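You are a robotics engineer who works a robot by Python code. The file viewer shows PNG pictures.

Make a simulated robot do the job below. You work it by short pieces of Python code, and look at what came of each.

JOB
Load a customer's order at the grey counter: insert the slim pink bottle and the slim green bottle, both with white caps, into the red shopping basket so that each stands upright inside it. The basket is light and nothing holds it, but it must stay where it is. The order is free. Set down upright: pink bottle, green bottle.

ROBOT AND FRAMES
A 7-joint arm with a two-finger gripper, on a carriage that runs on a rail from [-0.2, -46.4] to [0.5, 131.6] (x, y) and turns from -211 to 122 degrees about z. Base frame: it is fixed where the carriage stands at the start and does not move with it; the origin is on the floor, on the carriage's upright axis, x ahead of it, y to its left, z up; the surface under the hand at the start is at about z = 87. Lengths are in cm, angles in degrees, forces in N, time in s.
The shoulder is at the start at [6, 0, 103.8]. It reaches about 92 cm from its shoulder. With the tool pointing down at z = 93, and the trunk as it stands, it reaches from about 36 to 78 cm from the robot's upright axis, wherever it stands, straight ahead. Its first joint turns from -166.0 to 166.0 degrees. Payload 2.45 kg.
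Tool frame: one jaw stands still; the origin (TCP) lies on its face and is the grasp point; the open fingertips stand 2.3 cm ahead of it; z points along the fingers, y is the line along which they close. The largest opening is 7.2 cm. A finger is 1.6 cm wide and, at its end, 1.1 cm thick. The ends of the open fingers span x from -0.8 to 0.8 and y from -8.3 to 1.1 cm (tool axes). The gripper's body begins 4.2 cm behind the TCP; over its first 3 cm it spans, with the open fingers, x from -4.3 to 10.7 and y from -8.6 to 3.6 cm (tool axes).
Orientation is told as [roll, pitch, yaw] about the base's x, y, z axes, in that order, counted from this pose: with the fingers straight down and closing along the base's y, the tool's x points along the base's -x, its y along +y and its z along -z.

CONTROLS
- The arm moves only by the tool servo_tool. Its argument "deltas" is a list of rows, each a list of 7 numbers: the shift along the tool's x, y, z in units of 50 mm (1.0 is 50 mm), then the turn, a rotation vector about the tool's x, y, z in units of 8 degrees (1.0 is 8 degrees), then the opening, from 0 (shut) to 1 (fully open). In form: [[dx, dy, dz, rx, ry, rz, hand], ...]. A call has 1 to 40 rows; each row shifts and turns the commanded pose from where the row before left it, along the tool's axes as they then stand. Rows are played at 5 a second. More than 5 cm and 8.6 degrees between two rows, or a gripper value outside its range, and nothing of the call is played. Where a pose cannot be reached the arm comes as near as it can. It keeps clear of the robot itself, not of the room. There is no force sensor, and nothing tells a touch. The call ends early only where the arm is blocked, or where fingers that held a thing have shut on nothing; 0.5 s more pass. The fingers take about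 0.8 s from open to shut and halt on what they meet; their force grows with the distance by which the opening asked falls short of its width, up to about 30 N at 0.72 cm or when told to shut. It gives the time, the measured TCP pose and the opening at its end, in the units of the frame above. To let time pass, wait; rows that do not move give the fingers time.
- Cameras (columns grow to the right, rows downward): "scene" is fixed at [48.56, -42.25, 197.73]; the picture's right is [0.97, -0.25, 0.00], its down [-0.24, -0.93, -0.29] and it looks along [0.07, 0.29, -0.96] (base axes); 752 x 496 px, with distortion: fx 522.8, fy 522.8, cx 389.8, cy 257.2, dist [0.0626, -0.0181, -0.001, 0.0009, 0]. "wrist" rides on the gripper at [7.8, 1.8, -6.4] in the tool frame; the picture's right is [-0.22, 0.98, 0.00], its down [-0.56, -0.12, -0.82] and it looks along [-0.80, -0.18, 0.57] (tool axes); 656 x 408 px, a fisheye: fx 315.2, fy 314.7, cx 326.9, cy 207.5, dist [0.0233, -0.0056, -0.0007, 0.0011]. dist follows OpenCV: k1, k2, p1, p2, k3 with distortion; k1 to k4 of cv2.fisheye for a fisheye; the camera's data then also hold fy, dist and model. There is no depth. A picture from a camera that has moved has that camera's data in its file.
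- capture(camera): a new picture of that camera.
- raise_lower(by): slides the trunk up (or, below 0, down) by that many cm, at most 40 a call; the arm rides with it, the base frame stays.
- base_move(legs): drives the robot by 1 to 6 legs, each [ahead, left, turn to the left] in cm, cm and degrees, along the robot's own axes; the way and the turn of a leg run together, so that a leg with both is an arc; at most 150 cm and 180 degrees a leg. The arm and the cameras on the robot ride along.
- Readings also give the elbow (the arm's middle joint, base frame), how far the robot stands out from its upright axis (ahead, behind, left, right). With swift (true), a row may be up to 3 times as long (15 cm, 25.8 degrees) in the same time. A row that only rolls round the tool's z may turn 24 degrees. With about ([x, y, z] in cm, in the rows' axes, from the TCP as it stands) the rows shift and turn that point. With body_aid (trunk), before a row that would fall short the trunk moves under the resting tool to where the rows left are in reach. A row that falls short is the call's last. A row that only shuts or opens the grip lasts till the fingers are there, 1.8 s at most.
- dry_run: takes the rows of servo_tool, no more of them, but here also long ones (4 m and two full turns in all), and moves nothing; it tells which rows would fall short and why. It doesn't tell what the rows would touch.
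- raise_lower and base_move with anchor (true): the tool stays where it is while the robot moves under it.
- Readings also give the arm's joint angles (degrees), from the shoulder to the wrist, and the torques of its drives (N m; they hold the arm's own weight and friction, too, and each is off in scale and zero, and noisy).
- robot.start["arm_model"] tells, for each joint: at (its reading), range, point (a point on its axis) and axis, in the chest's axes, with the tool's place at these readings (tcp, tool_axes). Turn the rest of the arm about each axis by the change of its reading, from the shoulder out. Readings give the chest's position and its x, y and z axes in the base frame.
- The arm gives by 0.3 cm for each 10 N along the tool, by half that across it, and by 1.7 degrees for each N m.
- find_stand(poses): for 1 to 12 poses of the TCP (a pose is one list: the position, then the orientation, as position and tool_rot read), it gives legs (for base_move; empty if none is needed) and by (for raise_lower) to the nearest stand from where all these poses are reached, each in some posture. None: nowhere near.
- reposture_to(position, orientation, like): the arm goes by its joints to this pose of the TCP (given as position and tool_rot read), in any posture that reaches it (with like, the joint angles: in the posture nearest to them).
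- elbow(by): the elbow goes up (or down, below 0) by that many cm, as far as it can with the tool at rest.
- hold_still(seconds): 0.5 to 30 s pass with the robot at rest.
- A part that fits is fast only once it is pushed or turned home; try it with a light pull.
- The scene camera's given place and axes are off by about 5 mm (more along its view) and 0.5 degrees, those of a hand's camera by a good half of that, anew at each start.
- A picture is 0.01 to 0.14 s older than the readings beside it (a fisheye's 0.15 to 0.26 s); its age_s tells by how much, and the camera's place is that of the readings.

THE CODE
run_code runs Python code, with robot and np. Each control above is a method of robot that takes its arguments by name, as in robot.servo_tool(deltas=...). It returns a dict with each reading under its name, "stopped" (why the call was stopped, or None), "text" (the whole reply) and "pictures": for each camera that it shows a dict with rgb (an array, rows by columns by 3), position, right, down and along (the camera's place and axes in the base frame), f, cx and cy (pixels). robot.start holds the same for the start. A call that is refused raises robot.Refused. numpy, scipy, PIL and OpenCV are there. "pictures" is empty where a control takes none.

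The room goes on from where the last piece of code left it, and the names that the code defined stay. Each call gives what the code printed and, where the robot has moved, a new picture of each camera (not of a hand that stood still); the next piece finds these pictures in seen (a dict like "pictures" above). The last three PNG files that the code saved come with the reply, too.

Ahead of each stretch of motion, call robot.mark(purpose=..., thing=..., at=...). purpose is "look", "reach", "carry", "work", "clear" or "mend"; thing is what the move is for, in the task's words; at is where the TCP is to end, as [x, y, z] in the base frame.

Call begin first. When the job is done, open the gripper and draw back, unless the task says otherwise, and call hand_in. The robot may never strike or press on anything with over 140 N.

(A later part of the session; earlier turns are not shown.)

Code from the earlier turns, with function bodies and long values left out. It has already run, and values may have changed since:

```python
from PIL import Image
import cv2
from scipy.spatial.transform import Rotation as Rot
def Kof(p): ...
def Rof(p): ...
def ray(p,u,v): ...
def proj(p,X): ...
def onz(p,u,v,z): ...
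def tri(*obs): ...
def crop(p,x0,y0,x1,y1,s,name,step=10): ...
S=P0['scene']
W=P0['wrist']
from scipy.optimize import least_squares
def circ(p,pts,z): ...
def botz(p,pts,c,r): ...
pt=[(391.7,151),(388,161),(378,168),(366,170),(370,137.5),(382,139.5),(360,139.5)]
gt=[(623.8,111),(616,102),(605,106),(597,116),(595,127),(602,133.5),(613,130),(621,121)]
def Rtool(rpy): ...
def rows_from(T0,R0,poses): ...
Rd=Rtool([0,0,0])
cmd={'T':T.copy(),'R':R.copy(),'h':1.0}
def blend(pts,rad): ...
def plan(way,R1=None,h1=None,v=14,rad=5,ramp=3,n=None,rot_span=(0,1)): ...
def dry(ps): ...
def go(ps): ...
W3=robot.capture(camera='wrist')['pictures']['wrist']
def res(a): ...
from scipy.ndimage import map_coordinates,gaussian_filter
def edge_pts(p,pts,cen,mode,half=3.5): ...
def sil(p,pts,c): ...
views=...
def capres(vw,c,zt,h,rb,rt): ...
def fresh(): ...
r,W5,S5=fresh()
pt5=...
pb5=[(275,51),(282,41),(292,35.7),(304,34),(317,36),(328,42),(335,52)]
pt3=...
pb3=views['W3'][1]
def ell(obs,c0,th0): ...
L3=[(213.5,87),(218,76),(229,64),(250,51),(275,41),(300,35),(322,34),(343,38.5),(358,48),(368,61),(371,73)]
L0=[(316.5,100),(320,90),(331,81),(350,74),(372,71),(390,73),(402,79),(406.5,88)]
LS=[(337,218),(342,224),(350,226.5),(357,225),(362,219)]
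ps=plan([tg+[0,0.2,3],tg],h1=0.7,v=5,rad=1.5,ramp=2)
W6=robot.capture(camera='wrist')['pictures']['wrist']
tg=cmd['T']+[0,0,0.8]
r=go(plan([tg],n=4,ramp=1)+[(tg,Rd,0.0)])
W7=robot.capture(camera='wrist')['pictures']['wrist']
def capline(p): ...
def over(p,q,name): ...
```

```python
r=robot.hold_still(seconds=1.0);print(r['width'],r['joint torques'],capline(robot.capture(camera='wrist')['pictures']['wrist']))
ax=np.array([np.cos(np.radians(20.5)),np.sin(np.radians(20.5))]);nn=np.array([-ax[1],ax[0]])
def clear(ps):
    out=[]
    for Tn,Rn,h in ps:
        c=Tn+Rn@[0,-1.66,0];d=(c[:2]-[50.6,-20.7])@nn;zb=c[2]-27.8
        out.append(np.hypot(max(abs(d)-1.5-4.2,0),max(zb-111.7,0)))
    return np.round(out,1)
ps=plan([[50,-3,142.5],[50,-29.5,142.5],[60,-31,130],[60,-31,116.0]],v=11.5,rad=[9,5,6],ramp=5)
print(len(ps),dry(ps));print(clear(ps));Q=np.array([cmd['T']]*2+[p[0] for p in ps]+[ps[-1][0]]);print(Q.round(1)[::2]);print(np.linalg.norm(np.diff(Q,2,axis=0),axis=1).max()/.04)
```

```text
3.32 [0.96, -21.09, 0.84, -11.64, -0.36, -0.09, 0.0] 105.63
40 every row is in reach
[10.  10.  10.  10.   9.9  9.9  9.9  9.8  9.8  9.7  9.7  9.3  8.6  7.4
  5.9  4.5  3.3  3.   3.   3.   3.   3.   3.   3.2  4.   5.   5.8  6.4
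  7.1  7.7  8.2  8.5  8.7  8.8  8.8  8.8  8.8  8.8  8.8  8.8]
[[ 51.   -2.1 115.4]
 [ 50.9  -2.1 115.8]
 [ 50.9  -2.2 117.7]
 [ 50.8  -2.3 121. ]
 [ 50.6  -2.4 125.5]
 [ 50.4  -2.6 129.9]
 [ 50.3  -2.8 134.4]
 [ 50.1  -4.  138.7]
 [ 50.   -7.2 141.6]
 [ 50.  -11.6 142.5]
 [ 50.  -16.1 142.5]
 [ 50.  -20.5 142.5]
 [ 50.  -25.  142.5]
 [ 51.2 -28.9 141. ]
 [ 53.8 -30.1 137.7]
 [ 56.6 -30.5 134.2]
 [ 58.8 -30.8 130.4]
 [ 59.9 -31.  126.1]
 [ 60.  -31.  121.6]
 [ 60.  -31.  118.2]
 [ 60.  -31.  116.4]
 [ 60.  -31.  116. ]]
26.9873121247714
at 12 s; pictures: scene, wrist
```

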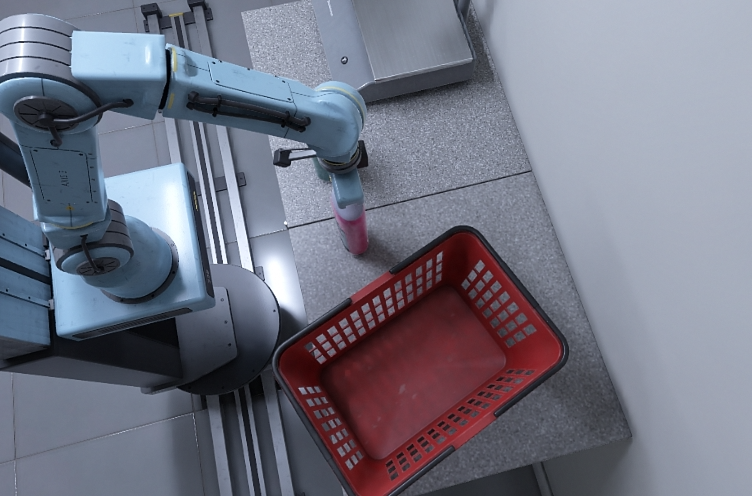

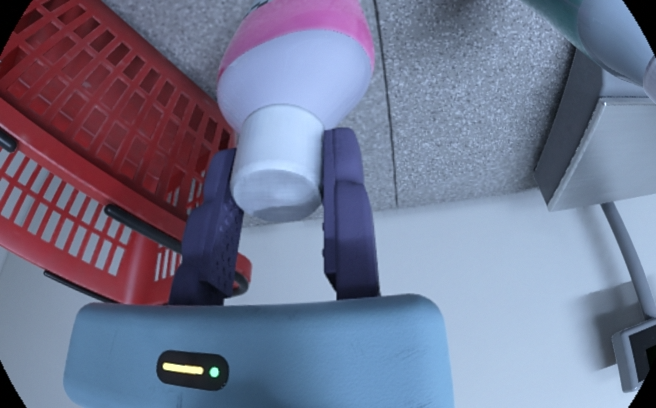

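```python
AM=robot.start['arm_model']
def fk(q,chest):
    M=np.eye(4)
    for i in range(7):
        a=np.array(AM['axis'][i]);a=a/np.linalg.norm(a);p=np.array(AM['point'][i]);Ri=Rot.from_rotvec(a*np.radians(q[i]-AM['at'][i])).as_matrix()
        E=np.eye(4);E[:3,:3]=Ri;E[:3,3]=p-Ri@p;M=M@E
    return M[:3,:3]@AM['tcp']+M[:3,3]+chest,M[:3,:3]@np.array(AM['tool_axes']).T
def track(q,chest,ps):
    q=np.array(q,float);out=[]
    for Tn,Rn,h in ps:
        def e(q):
            t,r_=fk(q,chest);return np.r_[t-Tn,Rot.from_matrix(r_@Rn.T).as_rotvec()*30]
        for _ in range(12):
            e0=e(q);J=np.array([(e(q+.01*d)-e0)/.01 for d in np.eye(7)]).T;q=q-.6*np.linalg.pinv(J)@e0
        out.append(q.copy())
    return np.array(out)
np.set_printoptions(suppress=True,linewidth=160)
for way in ([[50,-3,142.5],[50,-29.5,142.5],[60,-31,130],[60,-31,116.0]],[[47,-4,142.2],[46,-29.5,142.2],[59,-31,127],[59,-31,116.0]]):
    ps=plan(way,v=11.9,rad=[10,6,7],ramp=5);q=track(r['joint angles'],np.array(r['chest position']),ps)
    print(len(ps),dry(ps),clear(ps).min(),q.min(0).round(),q.max(0).round(),np.abs(np.diff(q,axis=0)).max(0).round(1))
```

```text
38 every row is in reach 2.9 [  -7.   12.  -18.   30.  -54.   68. -102.] [ 27.  43. -12. 105. -14. 153. -25.] [3.3 3.4 0.8 4.9 4.  6.6 5.7]
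38 every row is in reach 2.2 [ -7.   9. -22.  48. -44.  68. -93.] [ 24.  41. -12. 105. -13. 137. -25.] [3.1 2.7 1.1 3.9 2.8 5.5 5.4]
at 12 s; pictures: scene, wrist
```

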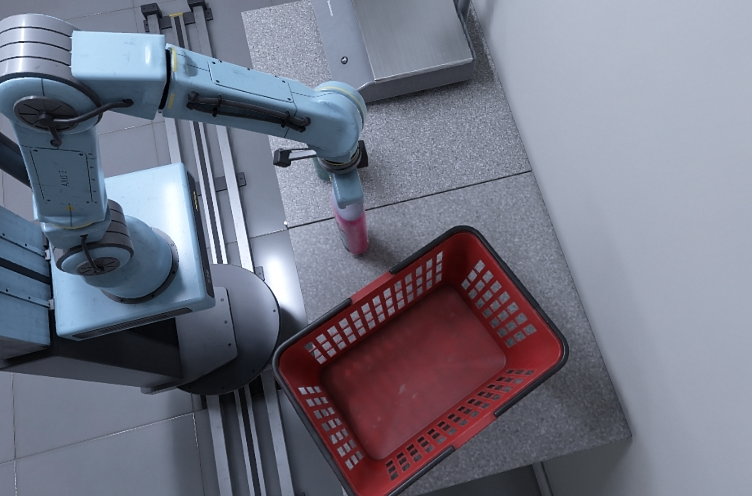

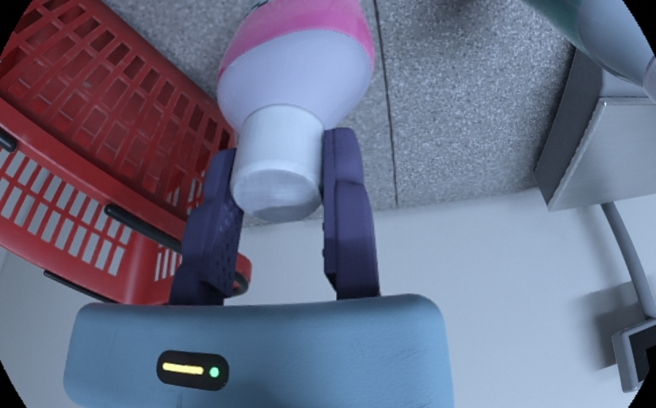

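```python
ps=plan([[47,-4,142.8],[46,-30,142.8],[59.5,-31,127],[59.5,-31,116.2]],n=40,rad=[10,6,7],ramp=5)
t=dry(ps);print(t,clear(ps).min());assert t.startswith('every')
robot.mark(purpose='carry',thing='slim pink bottle',at=[59.5,-31,115.0])
r=go(ps)
W8=robot.capture(camera='wrist')['pictures']['wrist'];print(capline(W8));over(W7,W8,'a.png')
```

```text
every row is in reach 2.9
aim [ 59.5 -31.  116.2] stopped None
time: 21.3
position: [59.44, -31.2, 116.18]
tool_rot: [0.0, 0.2, -0.1]
width: 3.32
joint angles: [20.9, 41.9, -18.7, 63.6, -14.4, 91.3, -65.0]
joint torques: [0.48, -31.81, -0.83, -12.95, -0.44, -0.12, -0.13]
elbow: [33.3, -11.9, 138.2]
joints allow a turn about the tool's z of: [310.0, -120.0]
trunk travel left (down, up): [-58.7, 0.3]
robot x, y, heading: [0.24, 0.16, -0.1]
stands out: [65.7, 22.8, 152.6, 67.5]
chest position: [0.13, -0.0, 110.39]
chest axes: [[1.0, 0.0, -0.0005], [0.0, 1.0, 0.0002], [0.0005, -0.0002, 1.0]]
106.15
at 21 s; pictures: scene, wrist, a.png
```

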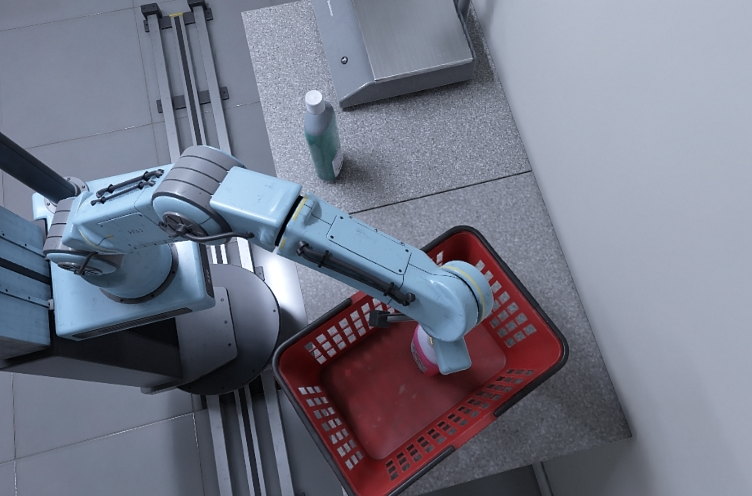

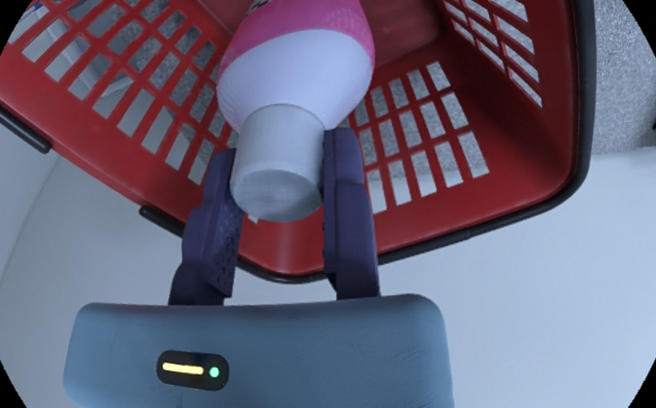

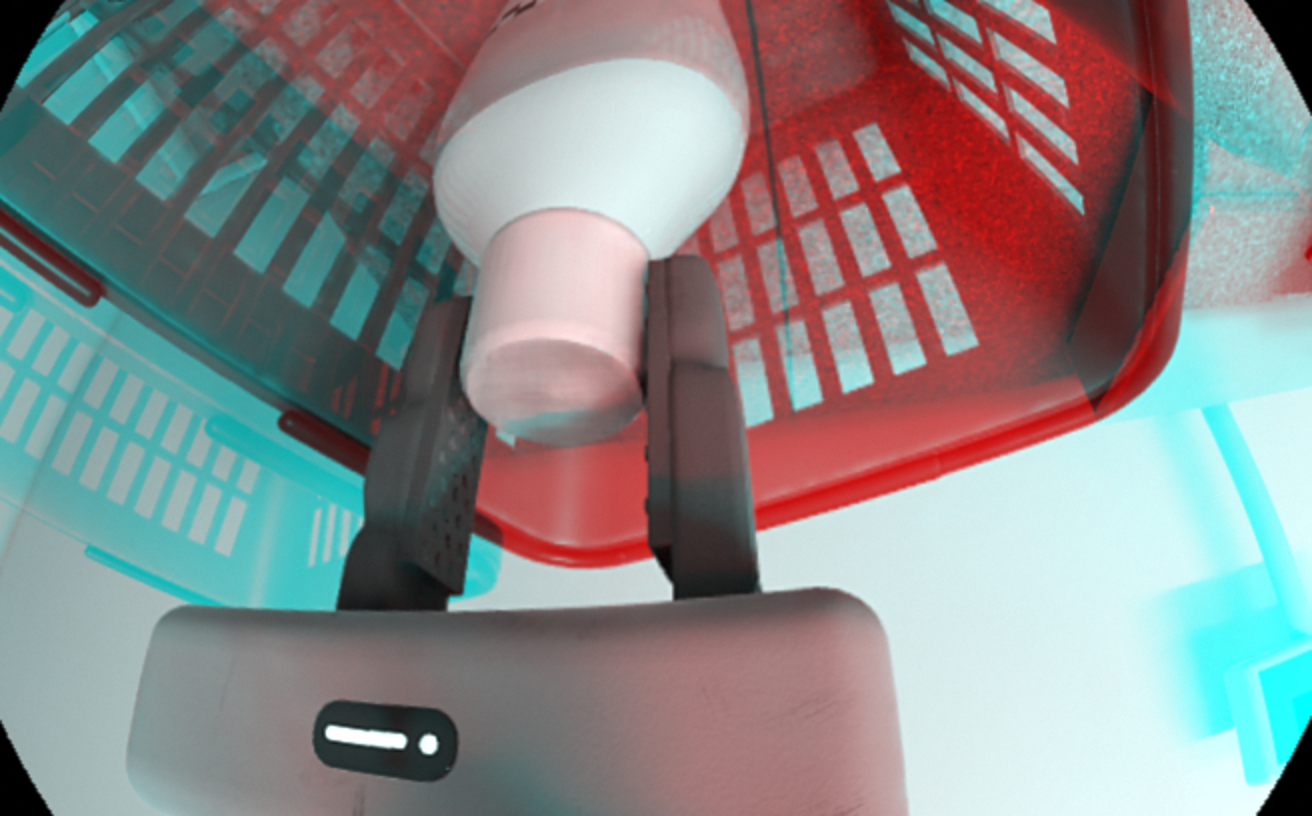

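```python
def quiet(ps):
    r=robot.servo_tool(deltas=rows_from(cmd['T'],cmd['R'],ps));cmd.update(T=ps[-1][0].copy(),R=ps[-1][1].copy(),h=ps[-1][2])
    print(cmd['T'].round(2),r['position'],r['tool_rot'],r['width'],r['joint torques'],r['stopped']);return r
robot.mark(purpose='carry',thing='slim pink bottle',at=[59.5,-31,114.9])
t0=np.array(r['joint torques'])
r=quiet(plan([cmd['T']-[0,0,1.15]],n=4,ramp=1))
for i in range(3):
    d=np.array(r['joint torques'])-t0
    if d[1]+d[3]>5.0: break
    r=quiet([(cmd['T']-[0,0,0.28],Rd,0.0)])
W9=robot.capture(camera='wrist')['pictures']['wrist'];print(capline(W9));over(W8,W9,'a.png')
```

```text
[ 59.5  -31.   115.05] [59.39, -31.11, 114.96] [0.0, 0.1, -0.1] 3.32 [0.38, -31.61, -0.41, -12.5, -0.26, -0.27, 0.0] None
[ 59.5  -31.   114.77] [59.5, -31.09, 114.86] [-0.1, 0.1, -0.1] 3.32 [0.34, -29.99, -0.79, -11.19, -0.31, -0.34, -0.01] None
[ 59.5  -31.   114.49] [59.45, -31.11, 114.79] [-0.1, 0.0, -0.1] 3.32 [1.14, -23.99, 0.12, -8.54, -0.32, -0.1, -0.08] None
106.1
at 23 s; pictures: scene, wrist, a.png
```

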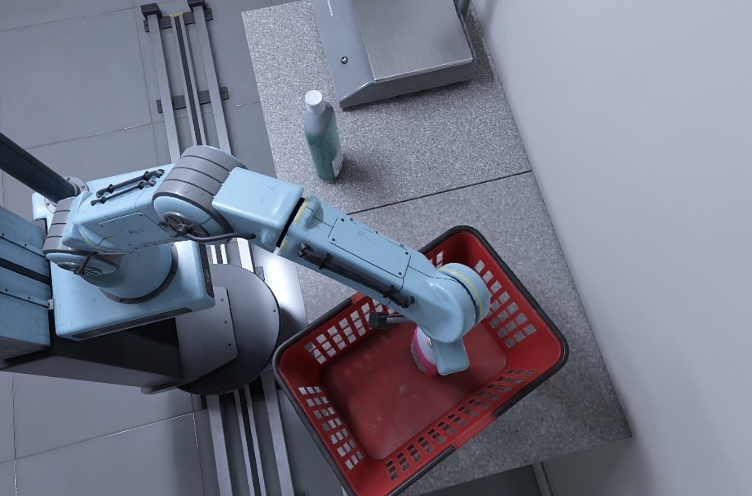

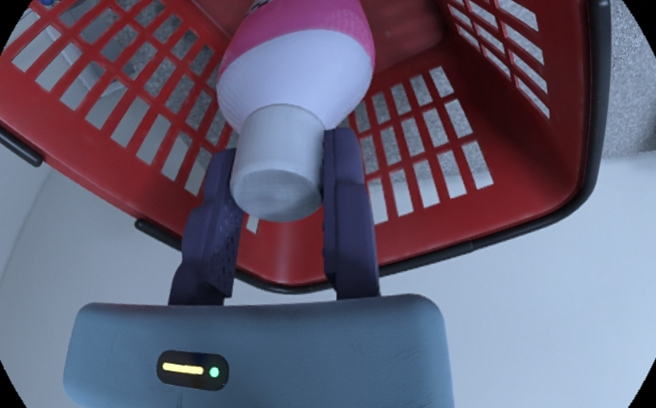

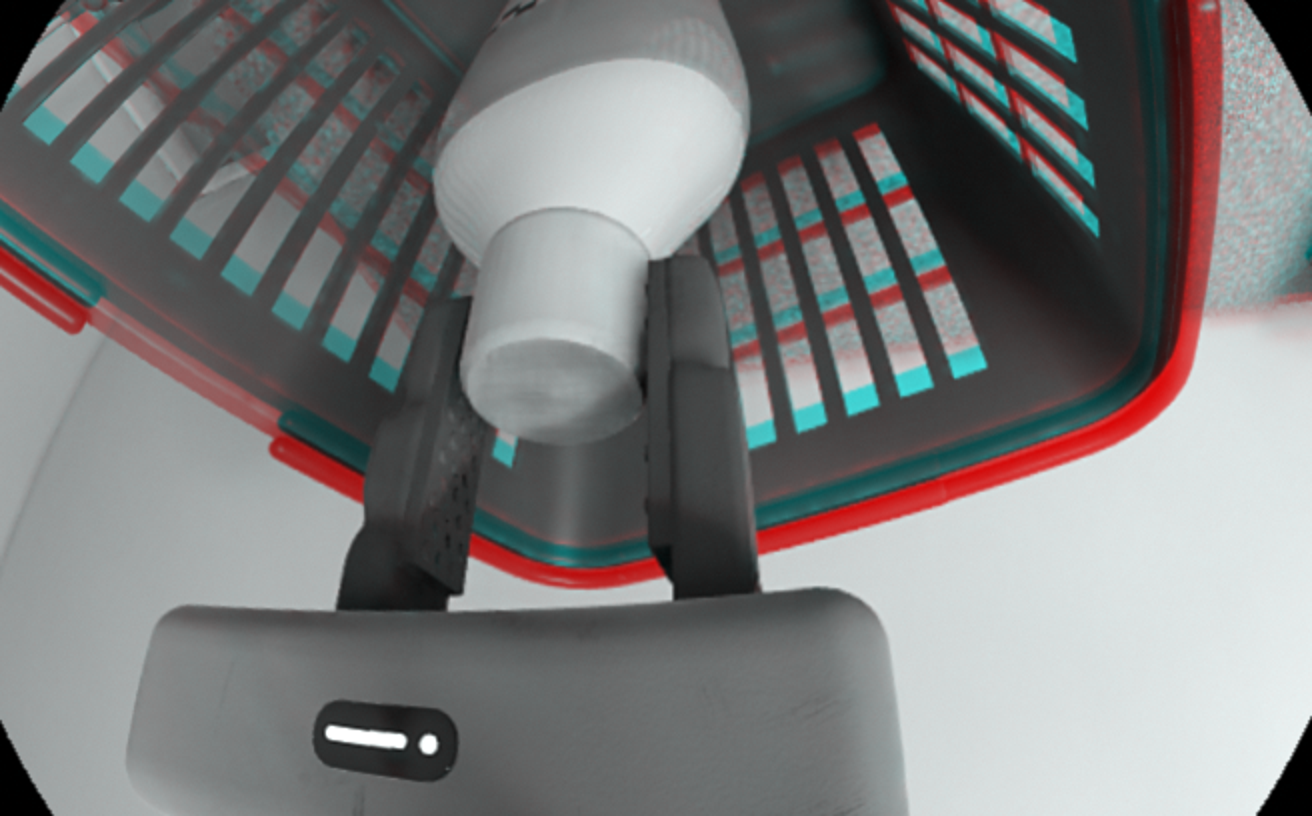

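```python
robot.mark(purpose='clear',thing='slim pink bottle',at=[59.5,-30.3,119.0])
ps=[(cmd['T'].copy(),Rd,0.75)]+plan([cmd['T']+[0,0.55,0.6],cmd['T']+[0,0.7,4.5]],h1=0.75,n=5,rad=0.6,ramp=2)
r=quiet(ps)
print(onz(S,313.5,97,114.5))
robot.mark(purpose='reach',thing='slim green bottle',at=[49.6,17.0,118.6])
ps=plan([[58.5,-26,122.5],[49.8,15.8,122.5],[49.6,17.0,118.6]],v=22,rad=5,ramp=3)
r=go(ps+[ps[-1]])
G1=robot.capture(camera='wrist')['pictures']['wrist'];crop(G1,225,45,365,175,8,'a.png');print(G1['position'])
```

```text
[ 59.5  -30.3  118.99] [59.41, -30.4, 118.86] [-0.1, 0.0, -0.1] 5.4 [0.87, -26.58, 0.0, -10.09, -0.2, -0.13, -0.04] None
[ 49.16461192  15.67416558 114.5       ]
aim [ 49.6  17.  118.6] stopped None
time: 29.3
position: [49.57, 16.82, 118.36]
tool_rot: [-0.1, 0.0, -0.1]
width: 5.4
joint angles: [-29.3, 18.1, -10.3, 99.2, -17.4, 74.4, -2.7]
joint torques: [0.39, -18.23, 1.62, -9.14, -0.17, -0.07, 0.02]
elbow: [20.32, 7.5, 147.96]
joints allow a turn about the tool's z of: [290.0, -180.0]
trunk travel left (down, up): [-58.7, 0.3]
robot x, y, heading: [0.24, 0.16, -0.1]
stands out: [54.7, 22.8, 152.6, 67.5]
chest position: [0.09, 0.02, 110.41]
chest axes: [[1.0, 0.0, 0.0], [0.0, 1.0, 0.0], [0.0, 0.0, 1.0]]
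[ 41.59  18.62 124.89]
at 29 s; pictures: scene, wrist, a.png
```

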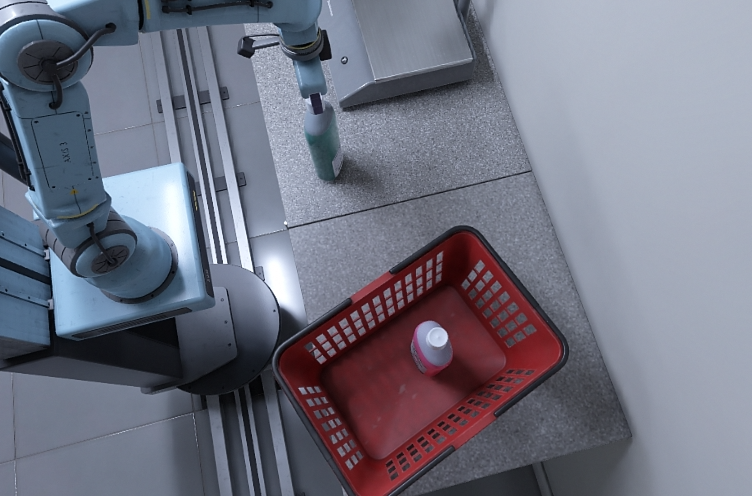

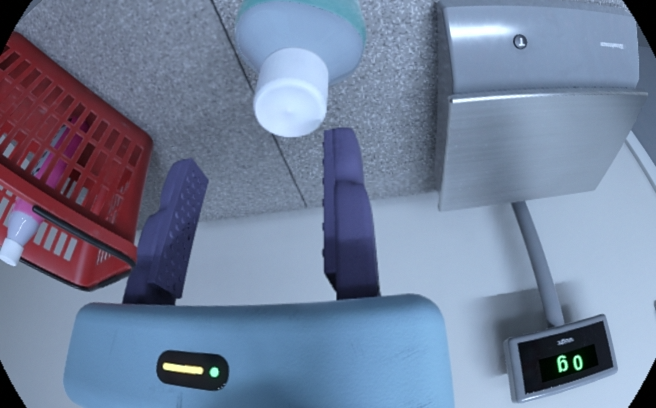

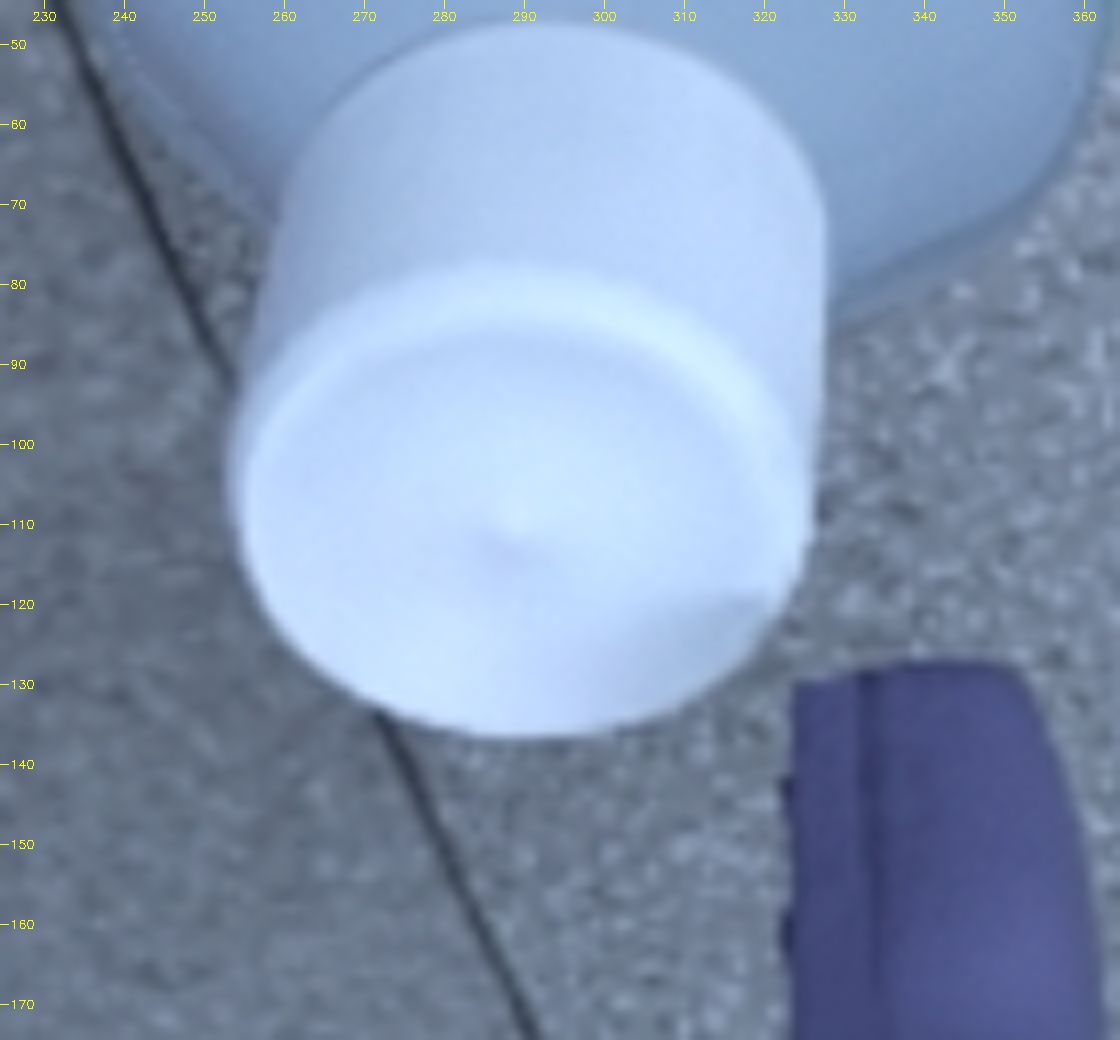

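```python
gt1=[(253.7,108),(257,120),(268,131.5),(289,136.7),(308,133),(320,123),(325.8,109),(322,93),(309,81.5),(290,77.5),(271,81.5),(258,93)]
gb1=[(261,66),(267,56),(279,49),(293,46.8),(307,49),(319,56),(326,66)]
pt6=[(230,188),(235,202),(243,211),(262,219),(282,221.3),(300,218),(314,209),(321.5,197),(311,173),(293,164),(273,161.5),(253,164),(238,173)]
pb6=[(243,123),(251,112.5),(264,105.5),(281,103.3),(298,106),(312,114),(322,124)]
for z in (114.2,114.5,114.8):
    c,e=circ(G1,gt1,z);c6,_=circ(W6,pt6,z)
    print(z,'W',circ(W,gt,z)[0],'G1',c,botz(G1,gb1,c[:2],1.7)[0],'rel',(np.r_[c[:2],z]-G1['position']).round(2),'| pink held',c6,botz(W6,pb6,c6[:2],1.7)[0],(np.r_[c6[:2],z]-W6['position']).round(2))
```

```text
114.2 W [49.58 14.99  1.64] G1 [49.13 15.27  1.56] [111.65   1.69] rel [  7.54  -3.35 -10.69] | pink held [51.18 -4.16  1.69] [111.22   1.77] [ 8.18 -3.7  -6.68]
114.5 W [49.3  14.62  1.61] G1 [48.92 15.37  1.52] [112.03   1.64] rel [  7.33  -3.25 -10.39] | pink held [50.81 -3.99  1.62] [111.66   1.69] [ 7.81 -3.53 -6.38]
114.8 W [49.02 14.25  1.58] G1 [48.7  15.46  1.47] [112.4    1.59] rel [  7.11  -3.16 -10.09] | pink held [50.44 -3.83  1.54] [112.09   1.6 ] [ 7.44 -3.37 -6.08]
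at 29 s; pictures: none, as the robot has not moved
```

```python
tg=cmd['T']+[-0.2,0.22,-4.25]
robot.mark(purpose='reach',thing='slim green bottle',at=tg.round(2).tolist())
ps=plan([tg+[0,0.2,2.6],tg],v=7,rad=1.2,ramp=2)
r=quiet(ps+[ps[-1]])
G2=robot.capture(camera='wrist')['pictures']['wrist'];crop(G2,150,70,390,300,5,'a.png',10);print(capline(G2));over(W6,G2,'b.png')
```

```text
[ 49.4   17.22 114.35] [49.3, 17.24, 114.2] [-0.1, 0.0, -0.1] 5.4 [0.63, -18.49, 1.28, -9.27, -0.29, 0.04, -0.08] None
117.65
at 31 s; pictures: scene, wrist, a.png, b.png
```

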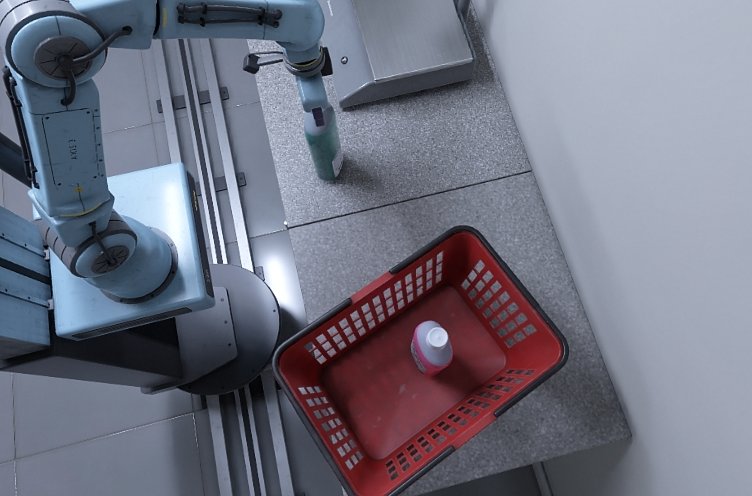

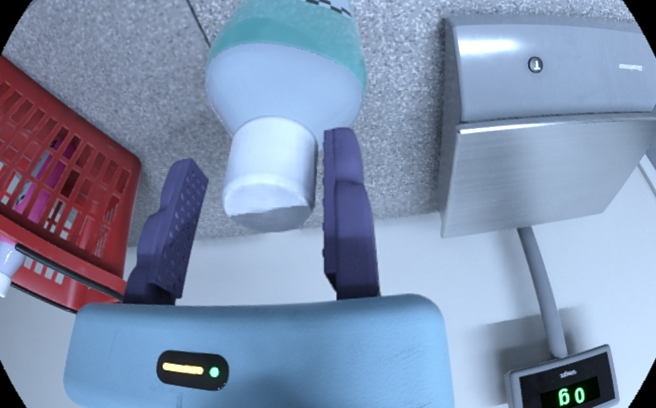

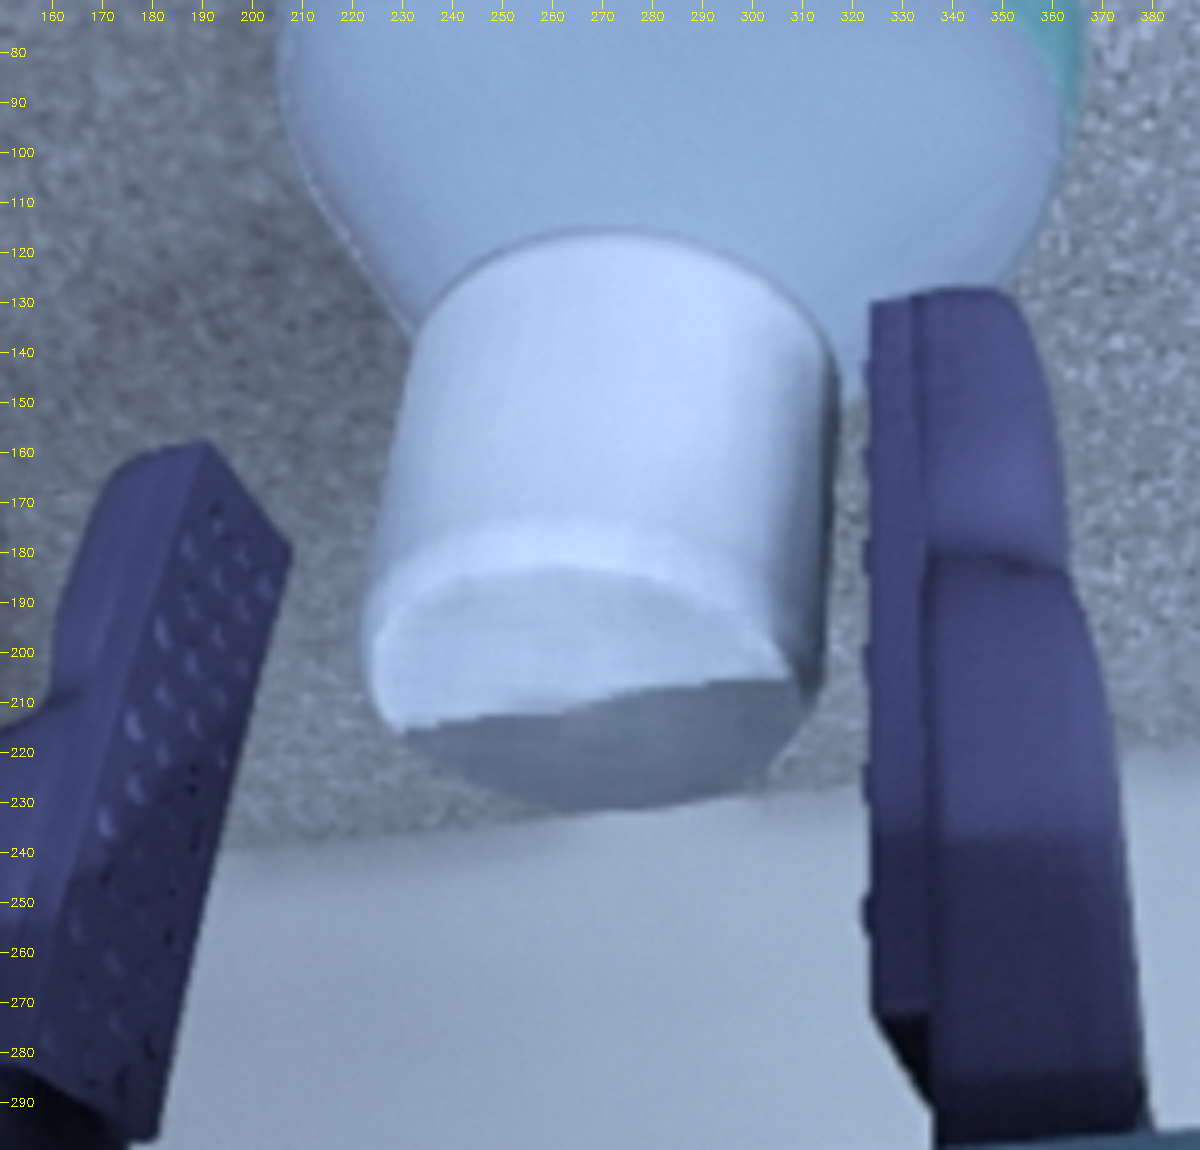

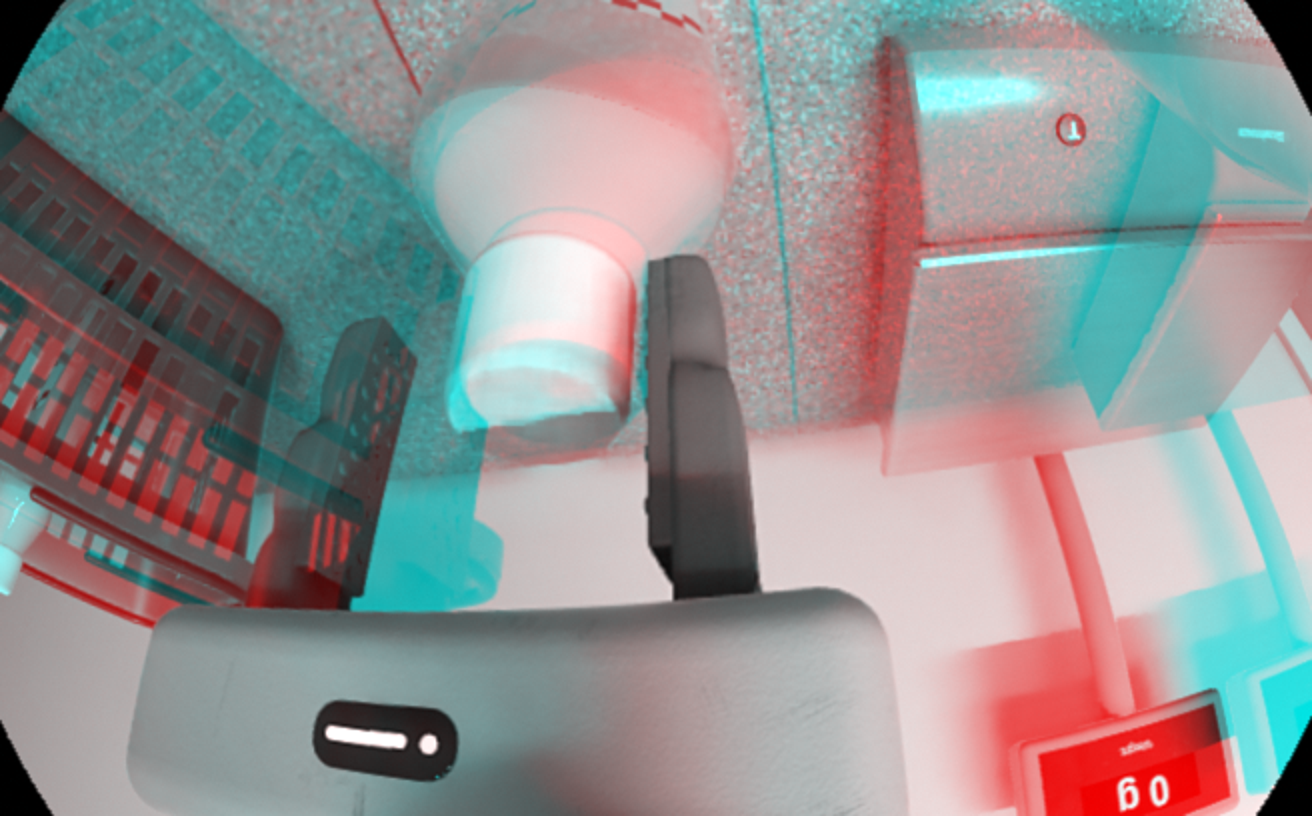

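```python
gt2=[(222,199),(226,213),(236,222),(252,229),(272,231.7),(292,228.5),(305,221),(313,208),(303,184),(286,176),(266,173),(246,175.5),(231,183)]
gb2=[(233,137),(241,126),(254,118),(272,115.3),(290,118.5),(304,127),(314,139)]
print(G2['position'])
for z in (113.6,113.8,114.0,114.2,114.4):
    c,e=circ(G1,gt1,z);c2,_=circ(G2,gt2,z);b=botz(G2,gb2,c2[:2],1.7)[0]
    print(z,'G1',c,botz(G1,gb1,c[:2],1.7)[0],'G2',c2,b,'rel',(np.r_[c2[:2],z]-G2['position']).round(2),round(b[0]-G2['position'][2],2))
A=np.hstack([S['rgb'][175:215,325:365],S['rgb'][80:120,294:334]]);Image.fromarray(cv2.resize(A,None,fx=16,fy=16,interpolation=cv2.INTER_CUBIC)).save('a.png')
```

```text
[ 41.4   18.93 120.68]
113.6 G1 [49.55 15.09  1.65] [110.93   1.78] G2 [50.66 14.43  1.92] [110.45   1.97] rel [ 9.26 -4.5  -7.08] -10.23
113.8 G1 [49.41 15.15  1.62] [111.17   1.75] G2 [50.4  14.56  1.87] [110.75   1.91] rel [ 9.   -4.37 -6.88] -9.93
114.0 G1 [49.27 15.21  1.59] [111.41   1.72] G2 [50.14 14.69  1.82] [111.04   1.86] rel [ 8.74 -4.24 -6.68] -9.64
114.2 G1 [49.13 15.27  1.56] [111.65   1.69] G2 [49.88 14.81  1.76] [111.32   1.8 ] rel [ 8.48 -4.12 -6.48] -9.36
114.4 G1 [48.99 15.34  1.53] [111.91   1.66] G2 [49.62 14.94  1.71] [111.61   1.75] rel [ 8.22 -3.99 -6.28] -9.07
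at 31 s; pictures: a.png
```

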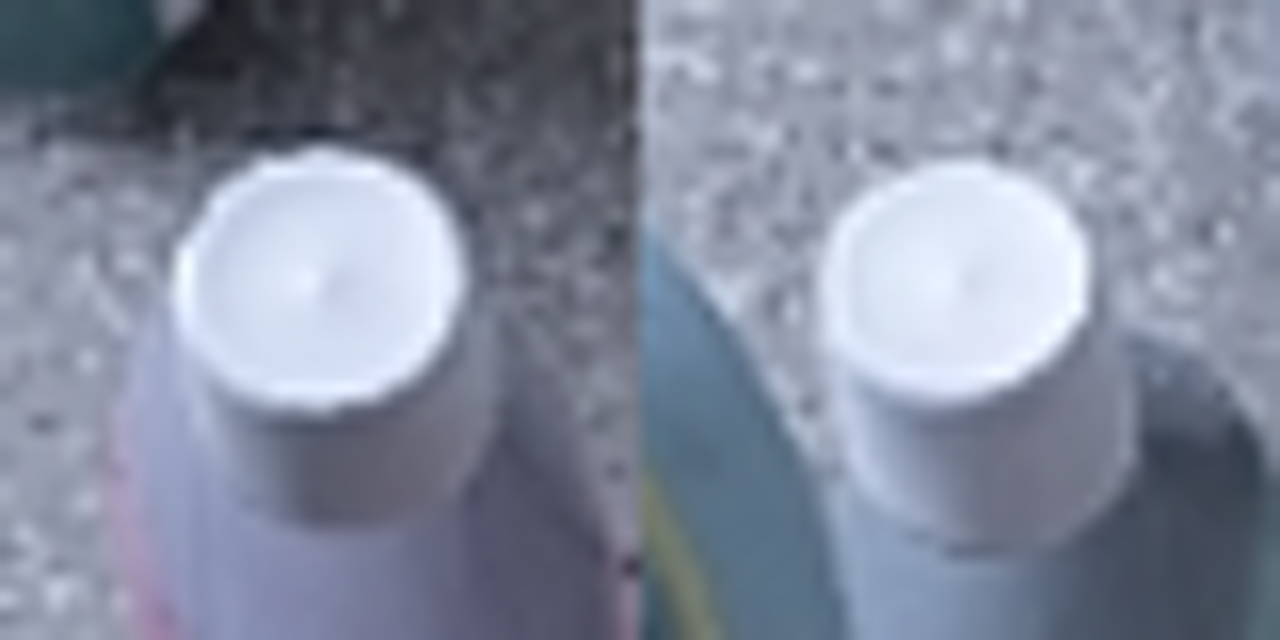

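```python
tg=cmd['T']+[0.05,-0.25,0.5]
robot.mark(purpose='reach',thing='slim green bottle',at=tg.round(2).tolist())
r=quiet([(tg,Rd,0.75),(tg,Rd,0.65),(tg,Rd,0.65),(tg,Rd,0.0),(tg,Rd,0.0),(tg,Rd,0.0)])
G3=robot.capture(camera='wrist')['pictures']['wrist'];print(capline(G3));zg=r['position'][2];zc=cmd['T'][2]
if 3.0<r['width']<3.45 and abs(capline(G3)-105.6)<4:
    robot.mark(purpose='carry',thing='slim green bottle',at=[49,-34.5,115.1])
    tg=cmd['T']+[0,0,0.8]
    r=quiet(plan([tg],n=4,ramp=1)+[(tg,Rd,0.0)])
    G4=robot.capture(camera='wrist')['pictures']['wrist'];print(capline(G4));over(G3,G4,'a.png')
    ps=plan([[46,13,142.8],[45.5,-31.5,142.8],[49,-34.5,130],[49,-34.5,116.2]],n=40,rad=[16,6,6],ramp=5)
    print(dry(ps),clear(ps));Q=np.array([cmd['T']]*2+[p[0] for p in ps]+[ps[-1][0]]);print(np.linalg.norm(np.diff(Q,axis=0),axis=1).max()/.2,np.linalg.norm(np.diff(Q,2,axis=0),axis=1).max()/.04)
over(W6,G3,'b.png')
```

```text
[ 49.45  16.97 114.85] [49.39, 16.88, 114.66] [-0.3, 0.0, -0.1] 3.26 [0.36, -18.48, 1.53, -9.33, -0.05, -0.05, -0.04] None
105.29
[ 49.45  16.97 115.65] [49.39, 16.81, 115.57] [0.1, 0.0, -0.1] 3.26 [0.69, -22.07, 1.03, -11.48, -0.3, -0.08, -0.05] None
105.31
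every row is in reach [28.4 28.3 28.2 28.  27.8 27.6 27.3 27.  26.3 25.4 24.1 22.5 20.6 18.5 16.3 14.  11.7  9.3  7.1  5.   3.6  3.3  3.3  3.3  3.3  3.2  3.3  4.3  5.5  6.4  7.1
  7.6  8.   8.2  8.2  8.2  8.2  8.2  8.2  8.2]
13.238345972598164 26.78843331441838
at 34 s; pictures: scene, wrist, a.png, b.png
```

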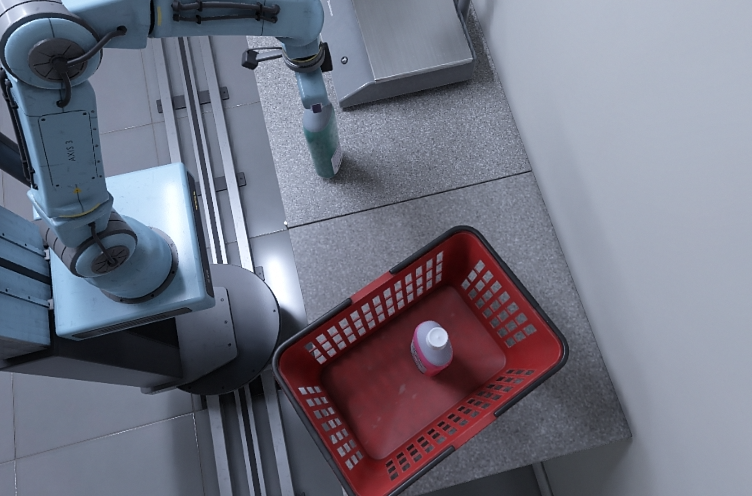

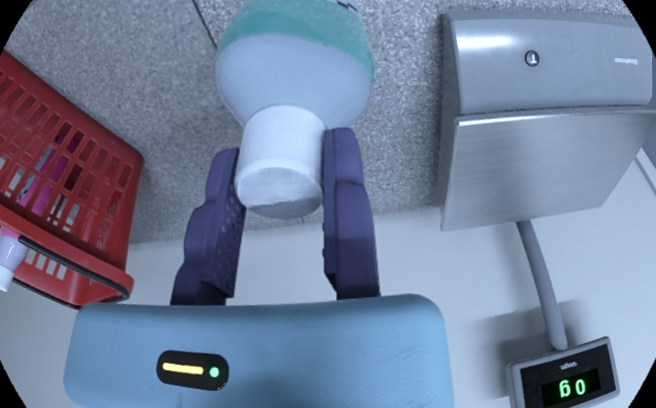

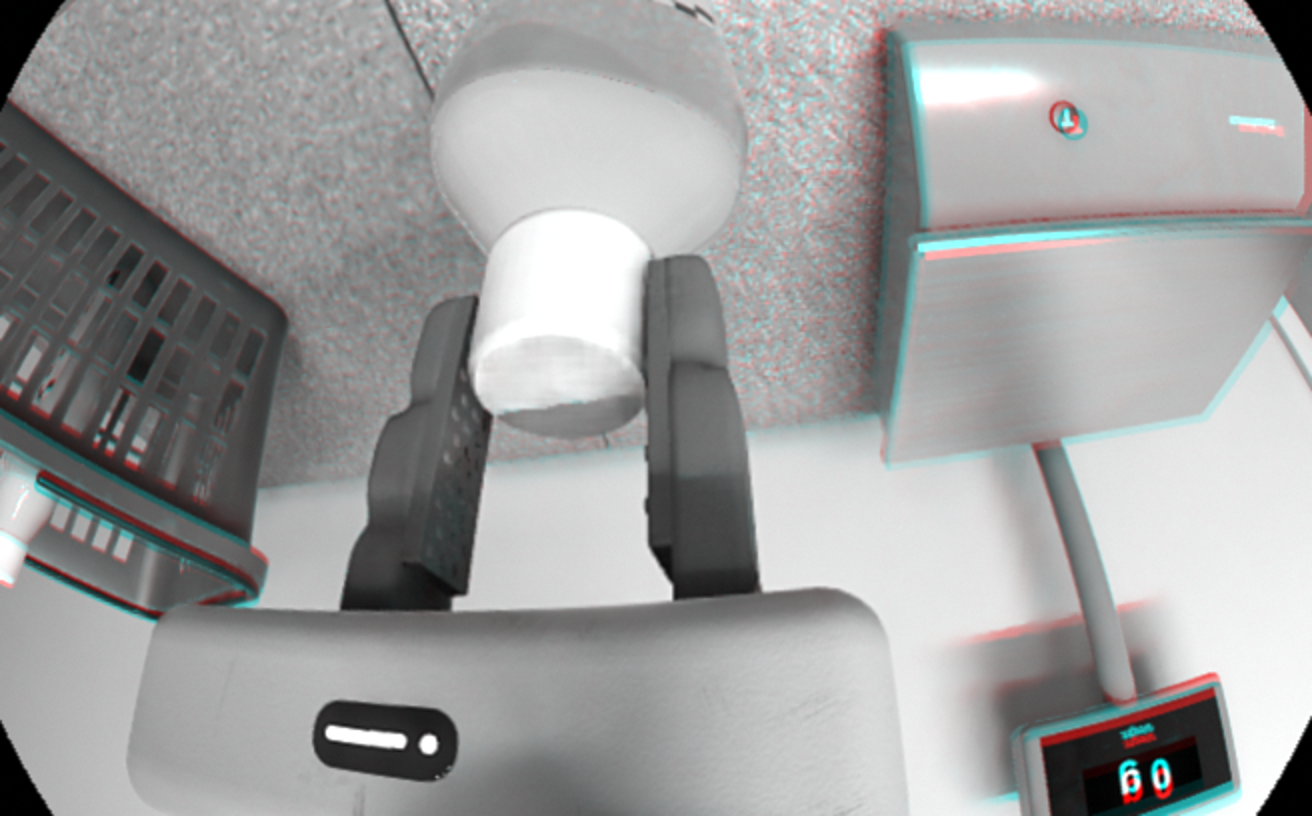

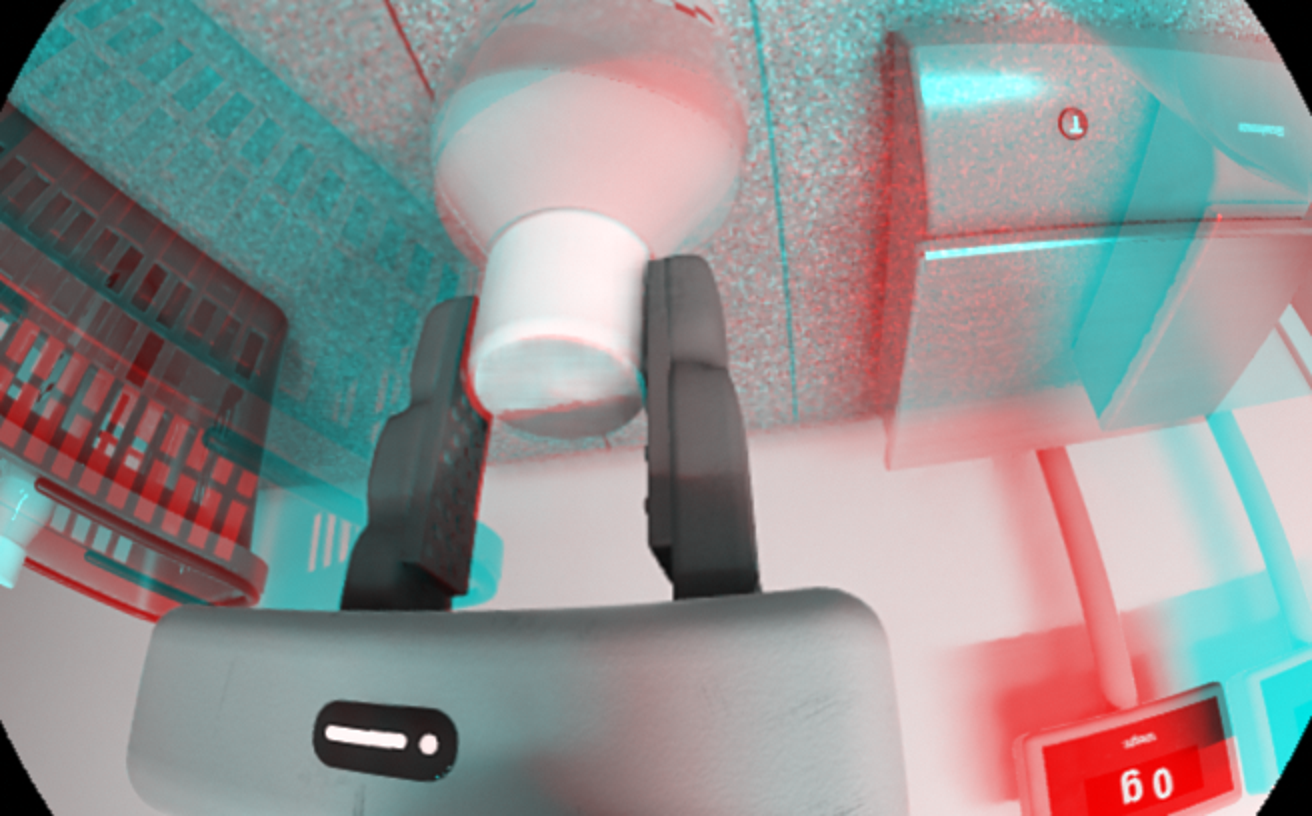

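```python
ps=plan([[46,12,142.8],[45.5,-31.5,142.8],[49,-34.5,130],[49,-34.5,115.6]],n=40,rad=[17,6,6],ramp=5)
t=dry(ps);print(t,clear(ps).min());assert t.startswith('every')
robot.mark(purpose='carry',thing='slim green bottle',at=[49,-34.5,115.0])
r=quiet(ps);assert r['stopped'] is None and r['width']>3
t0=np.array(r['joint torques'])
for dz in (0.55,0.2,0.2):
    r=quiet([(cmd['T']-[0,0,dz*.6],Rd,0.0),(cmd['T']-[0,0,dz],Rd,0.0)])
    d=np.array(r['joint torques'])-t0
    if d[1]+d[3]>4.0: break
G5=robot.capture(camera='wrist')['pictures']['wrist'];print(capline(G5));over(G4,G5,'a.png')
```

```text
every row is in reach 3.2
[ 49.  -34.5 115.6] [49.01, -34.66, 115.52] [0.1, 0.0, -0.1] 3.26 [1.39, -26.82, -1.4, -12.59, -0.31, -0.23, -0.03] None
[ 49.   -34.5  115.05] [49.04, -34.61, 115.03] [0.0, 0.0, -0.1] 3.26 [0.41, -25.37, -1.82, -11.25, -0.09, -0.22, -0.02] None
[ 49.   -34.5  114.85] [49.04, -34.63, 115.02] [-0.1, 0.0, -0.1] 3.26 [0.42, -23.35, -0.69, -10.18, -0.1, -0.2, -0.03] None
106.14
at 44 s; pictures: scene, wrist, a.png
```

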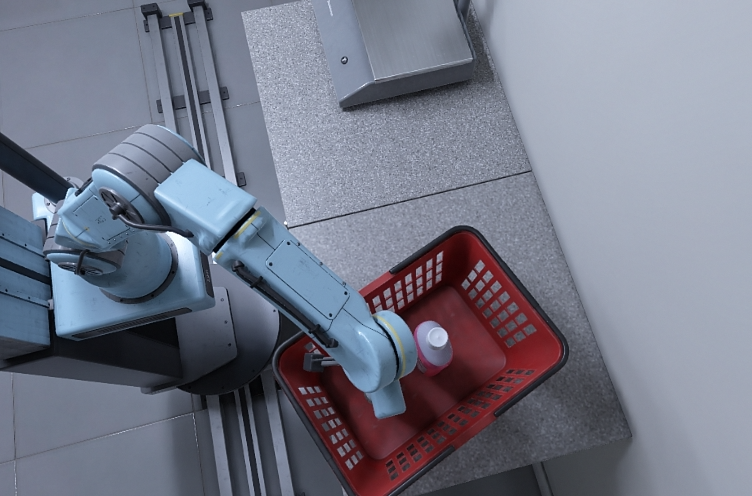

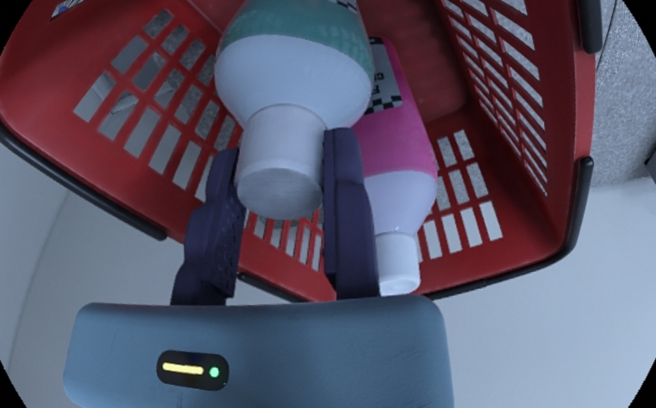

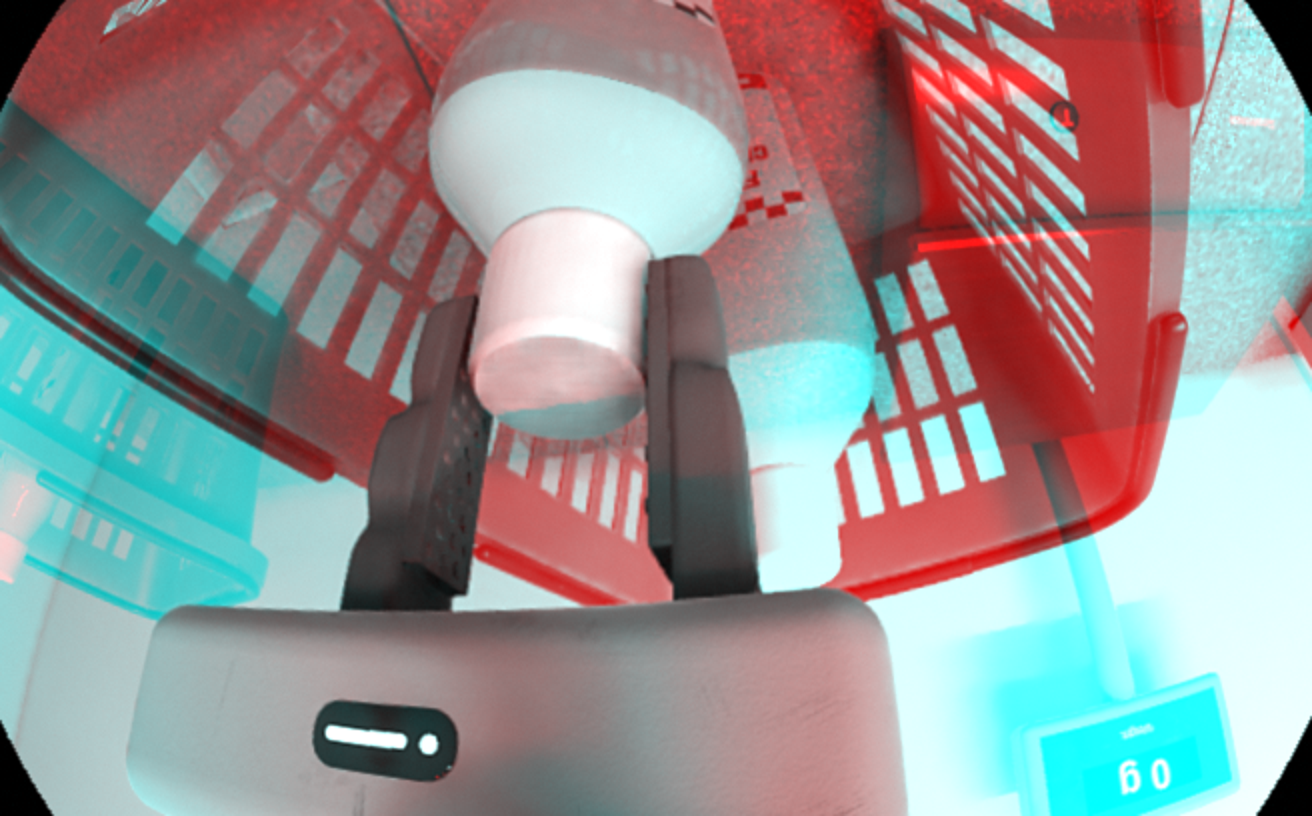

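```python
robot.mark(purpose='clear',thing='slim green bottle',at=[44,-19,129])
T0=cmd['T'].copy()
ps=[(T0,Rd,1.0),(T0+[0,0.35,0.2],Rd,1.0)]
cmd['T']=ps[-1][0].copy();ps+=plan([T0+[0,1.0,9.5],[44,-19,129]],h1=1.0,v=15,rad=4.5,ramp=3);cmd['T']=T0
r=go(ps)
r,WF,SF=fresh()
over(S,SF,'a.png');crop(SF,260,215,580,496,4,'b.png',20)
```

```text
aim [ 44. -19. 129.] stopped None
time: 47.2
position: [43.95, -19.32, 128.85]
tool_rot: [-0.1, 0.0, -0.1]
width: 7.17
joint angles: [2.4, 9.8, -28.7, 93.0, -23.3, 93.6, -59.7]
joint torques: [1.2, -13.69, 0.81, -10.33, -0.18, -0.05, -0.09]
elbow: [16.2, -2.3, 149.72]
joints allow a turn about the tool's z of: [330.0, -110.0]
trunk travel left (down, up): [-58.7, 0.3]
robot x, y, heading: [0.24, 0.16, -0.1]
stands out: [50.3, 22.8, 152.6, 67.5]
chest position: [0.09, 0.02, 110.37]
chest axes: [[1.0, 0.0, 0.0], [0.0, 1.0, 0.0], [0.0, 0.0, 1.0]]
at 48 s; pictures: scene, wrist, a.png, b.png
```

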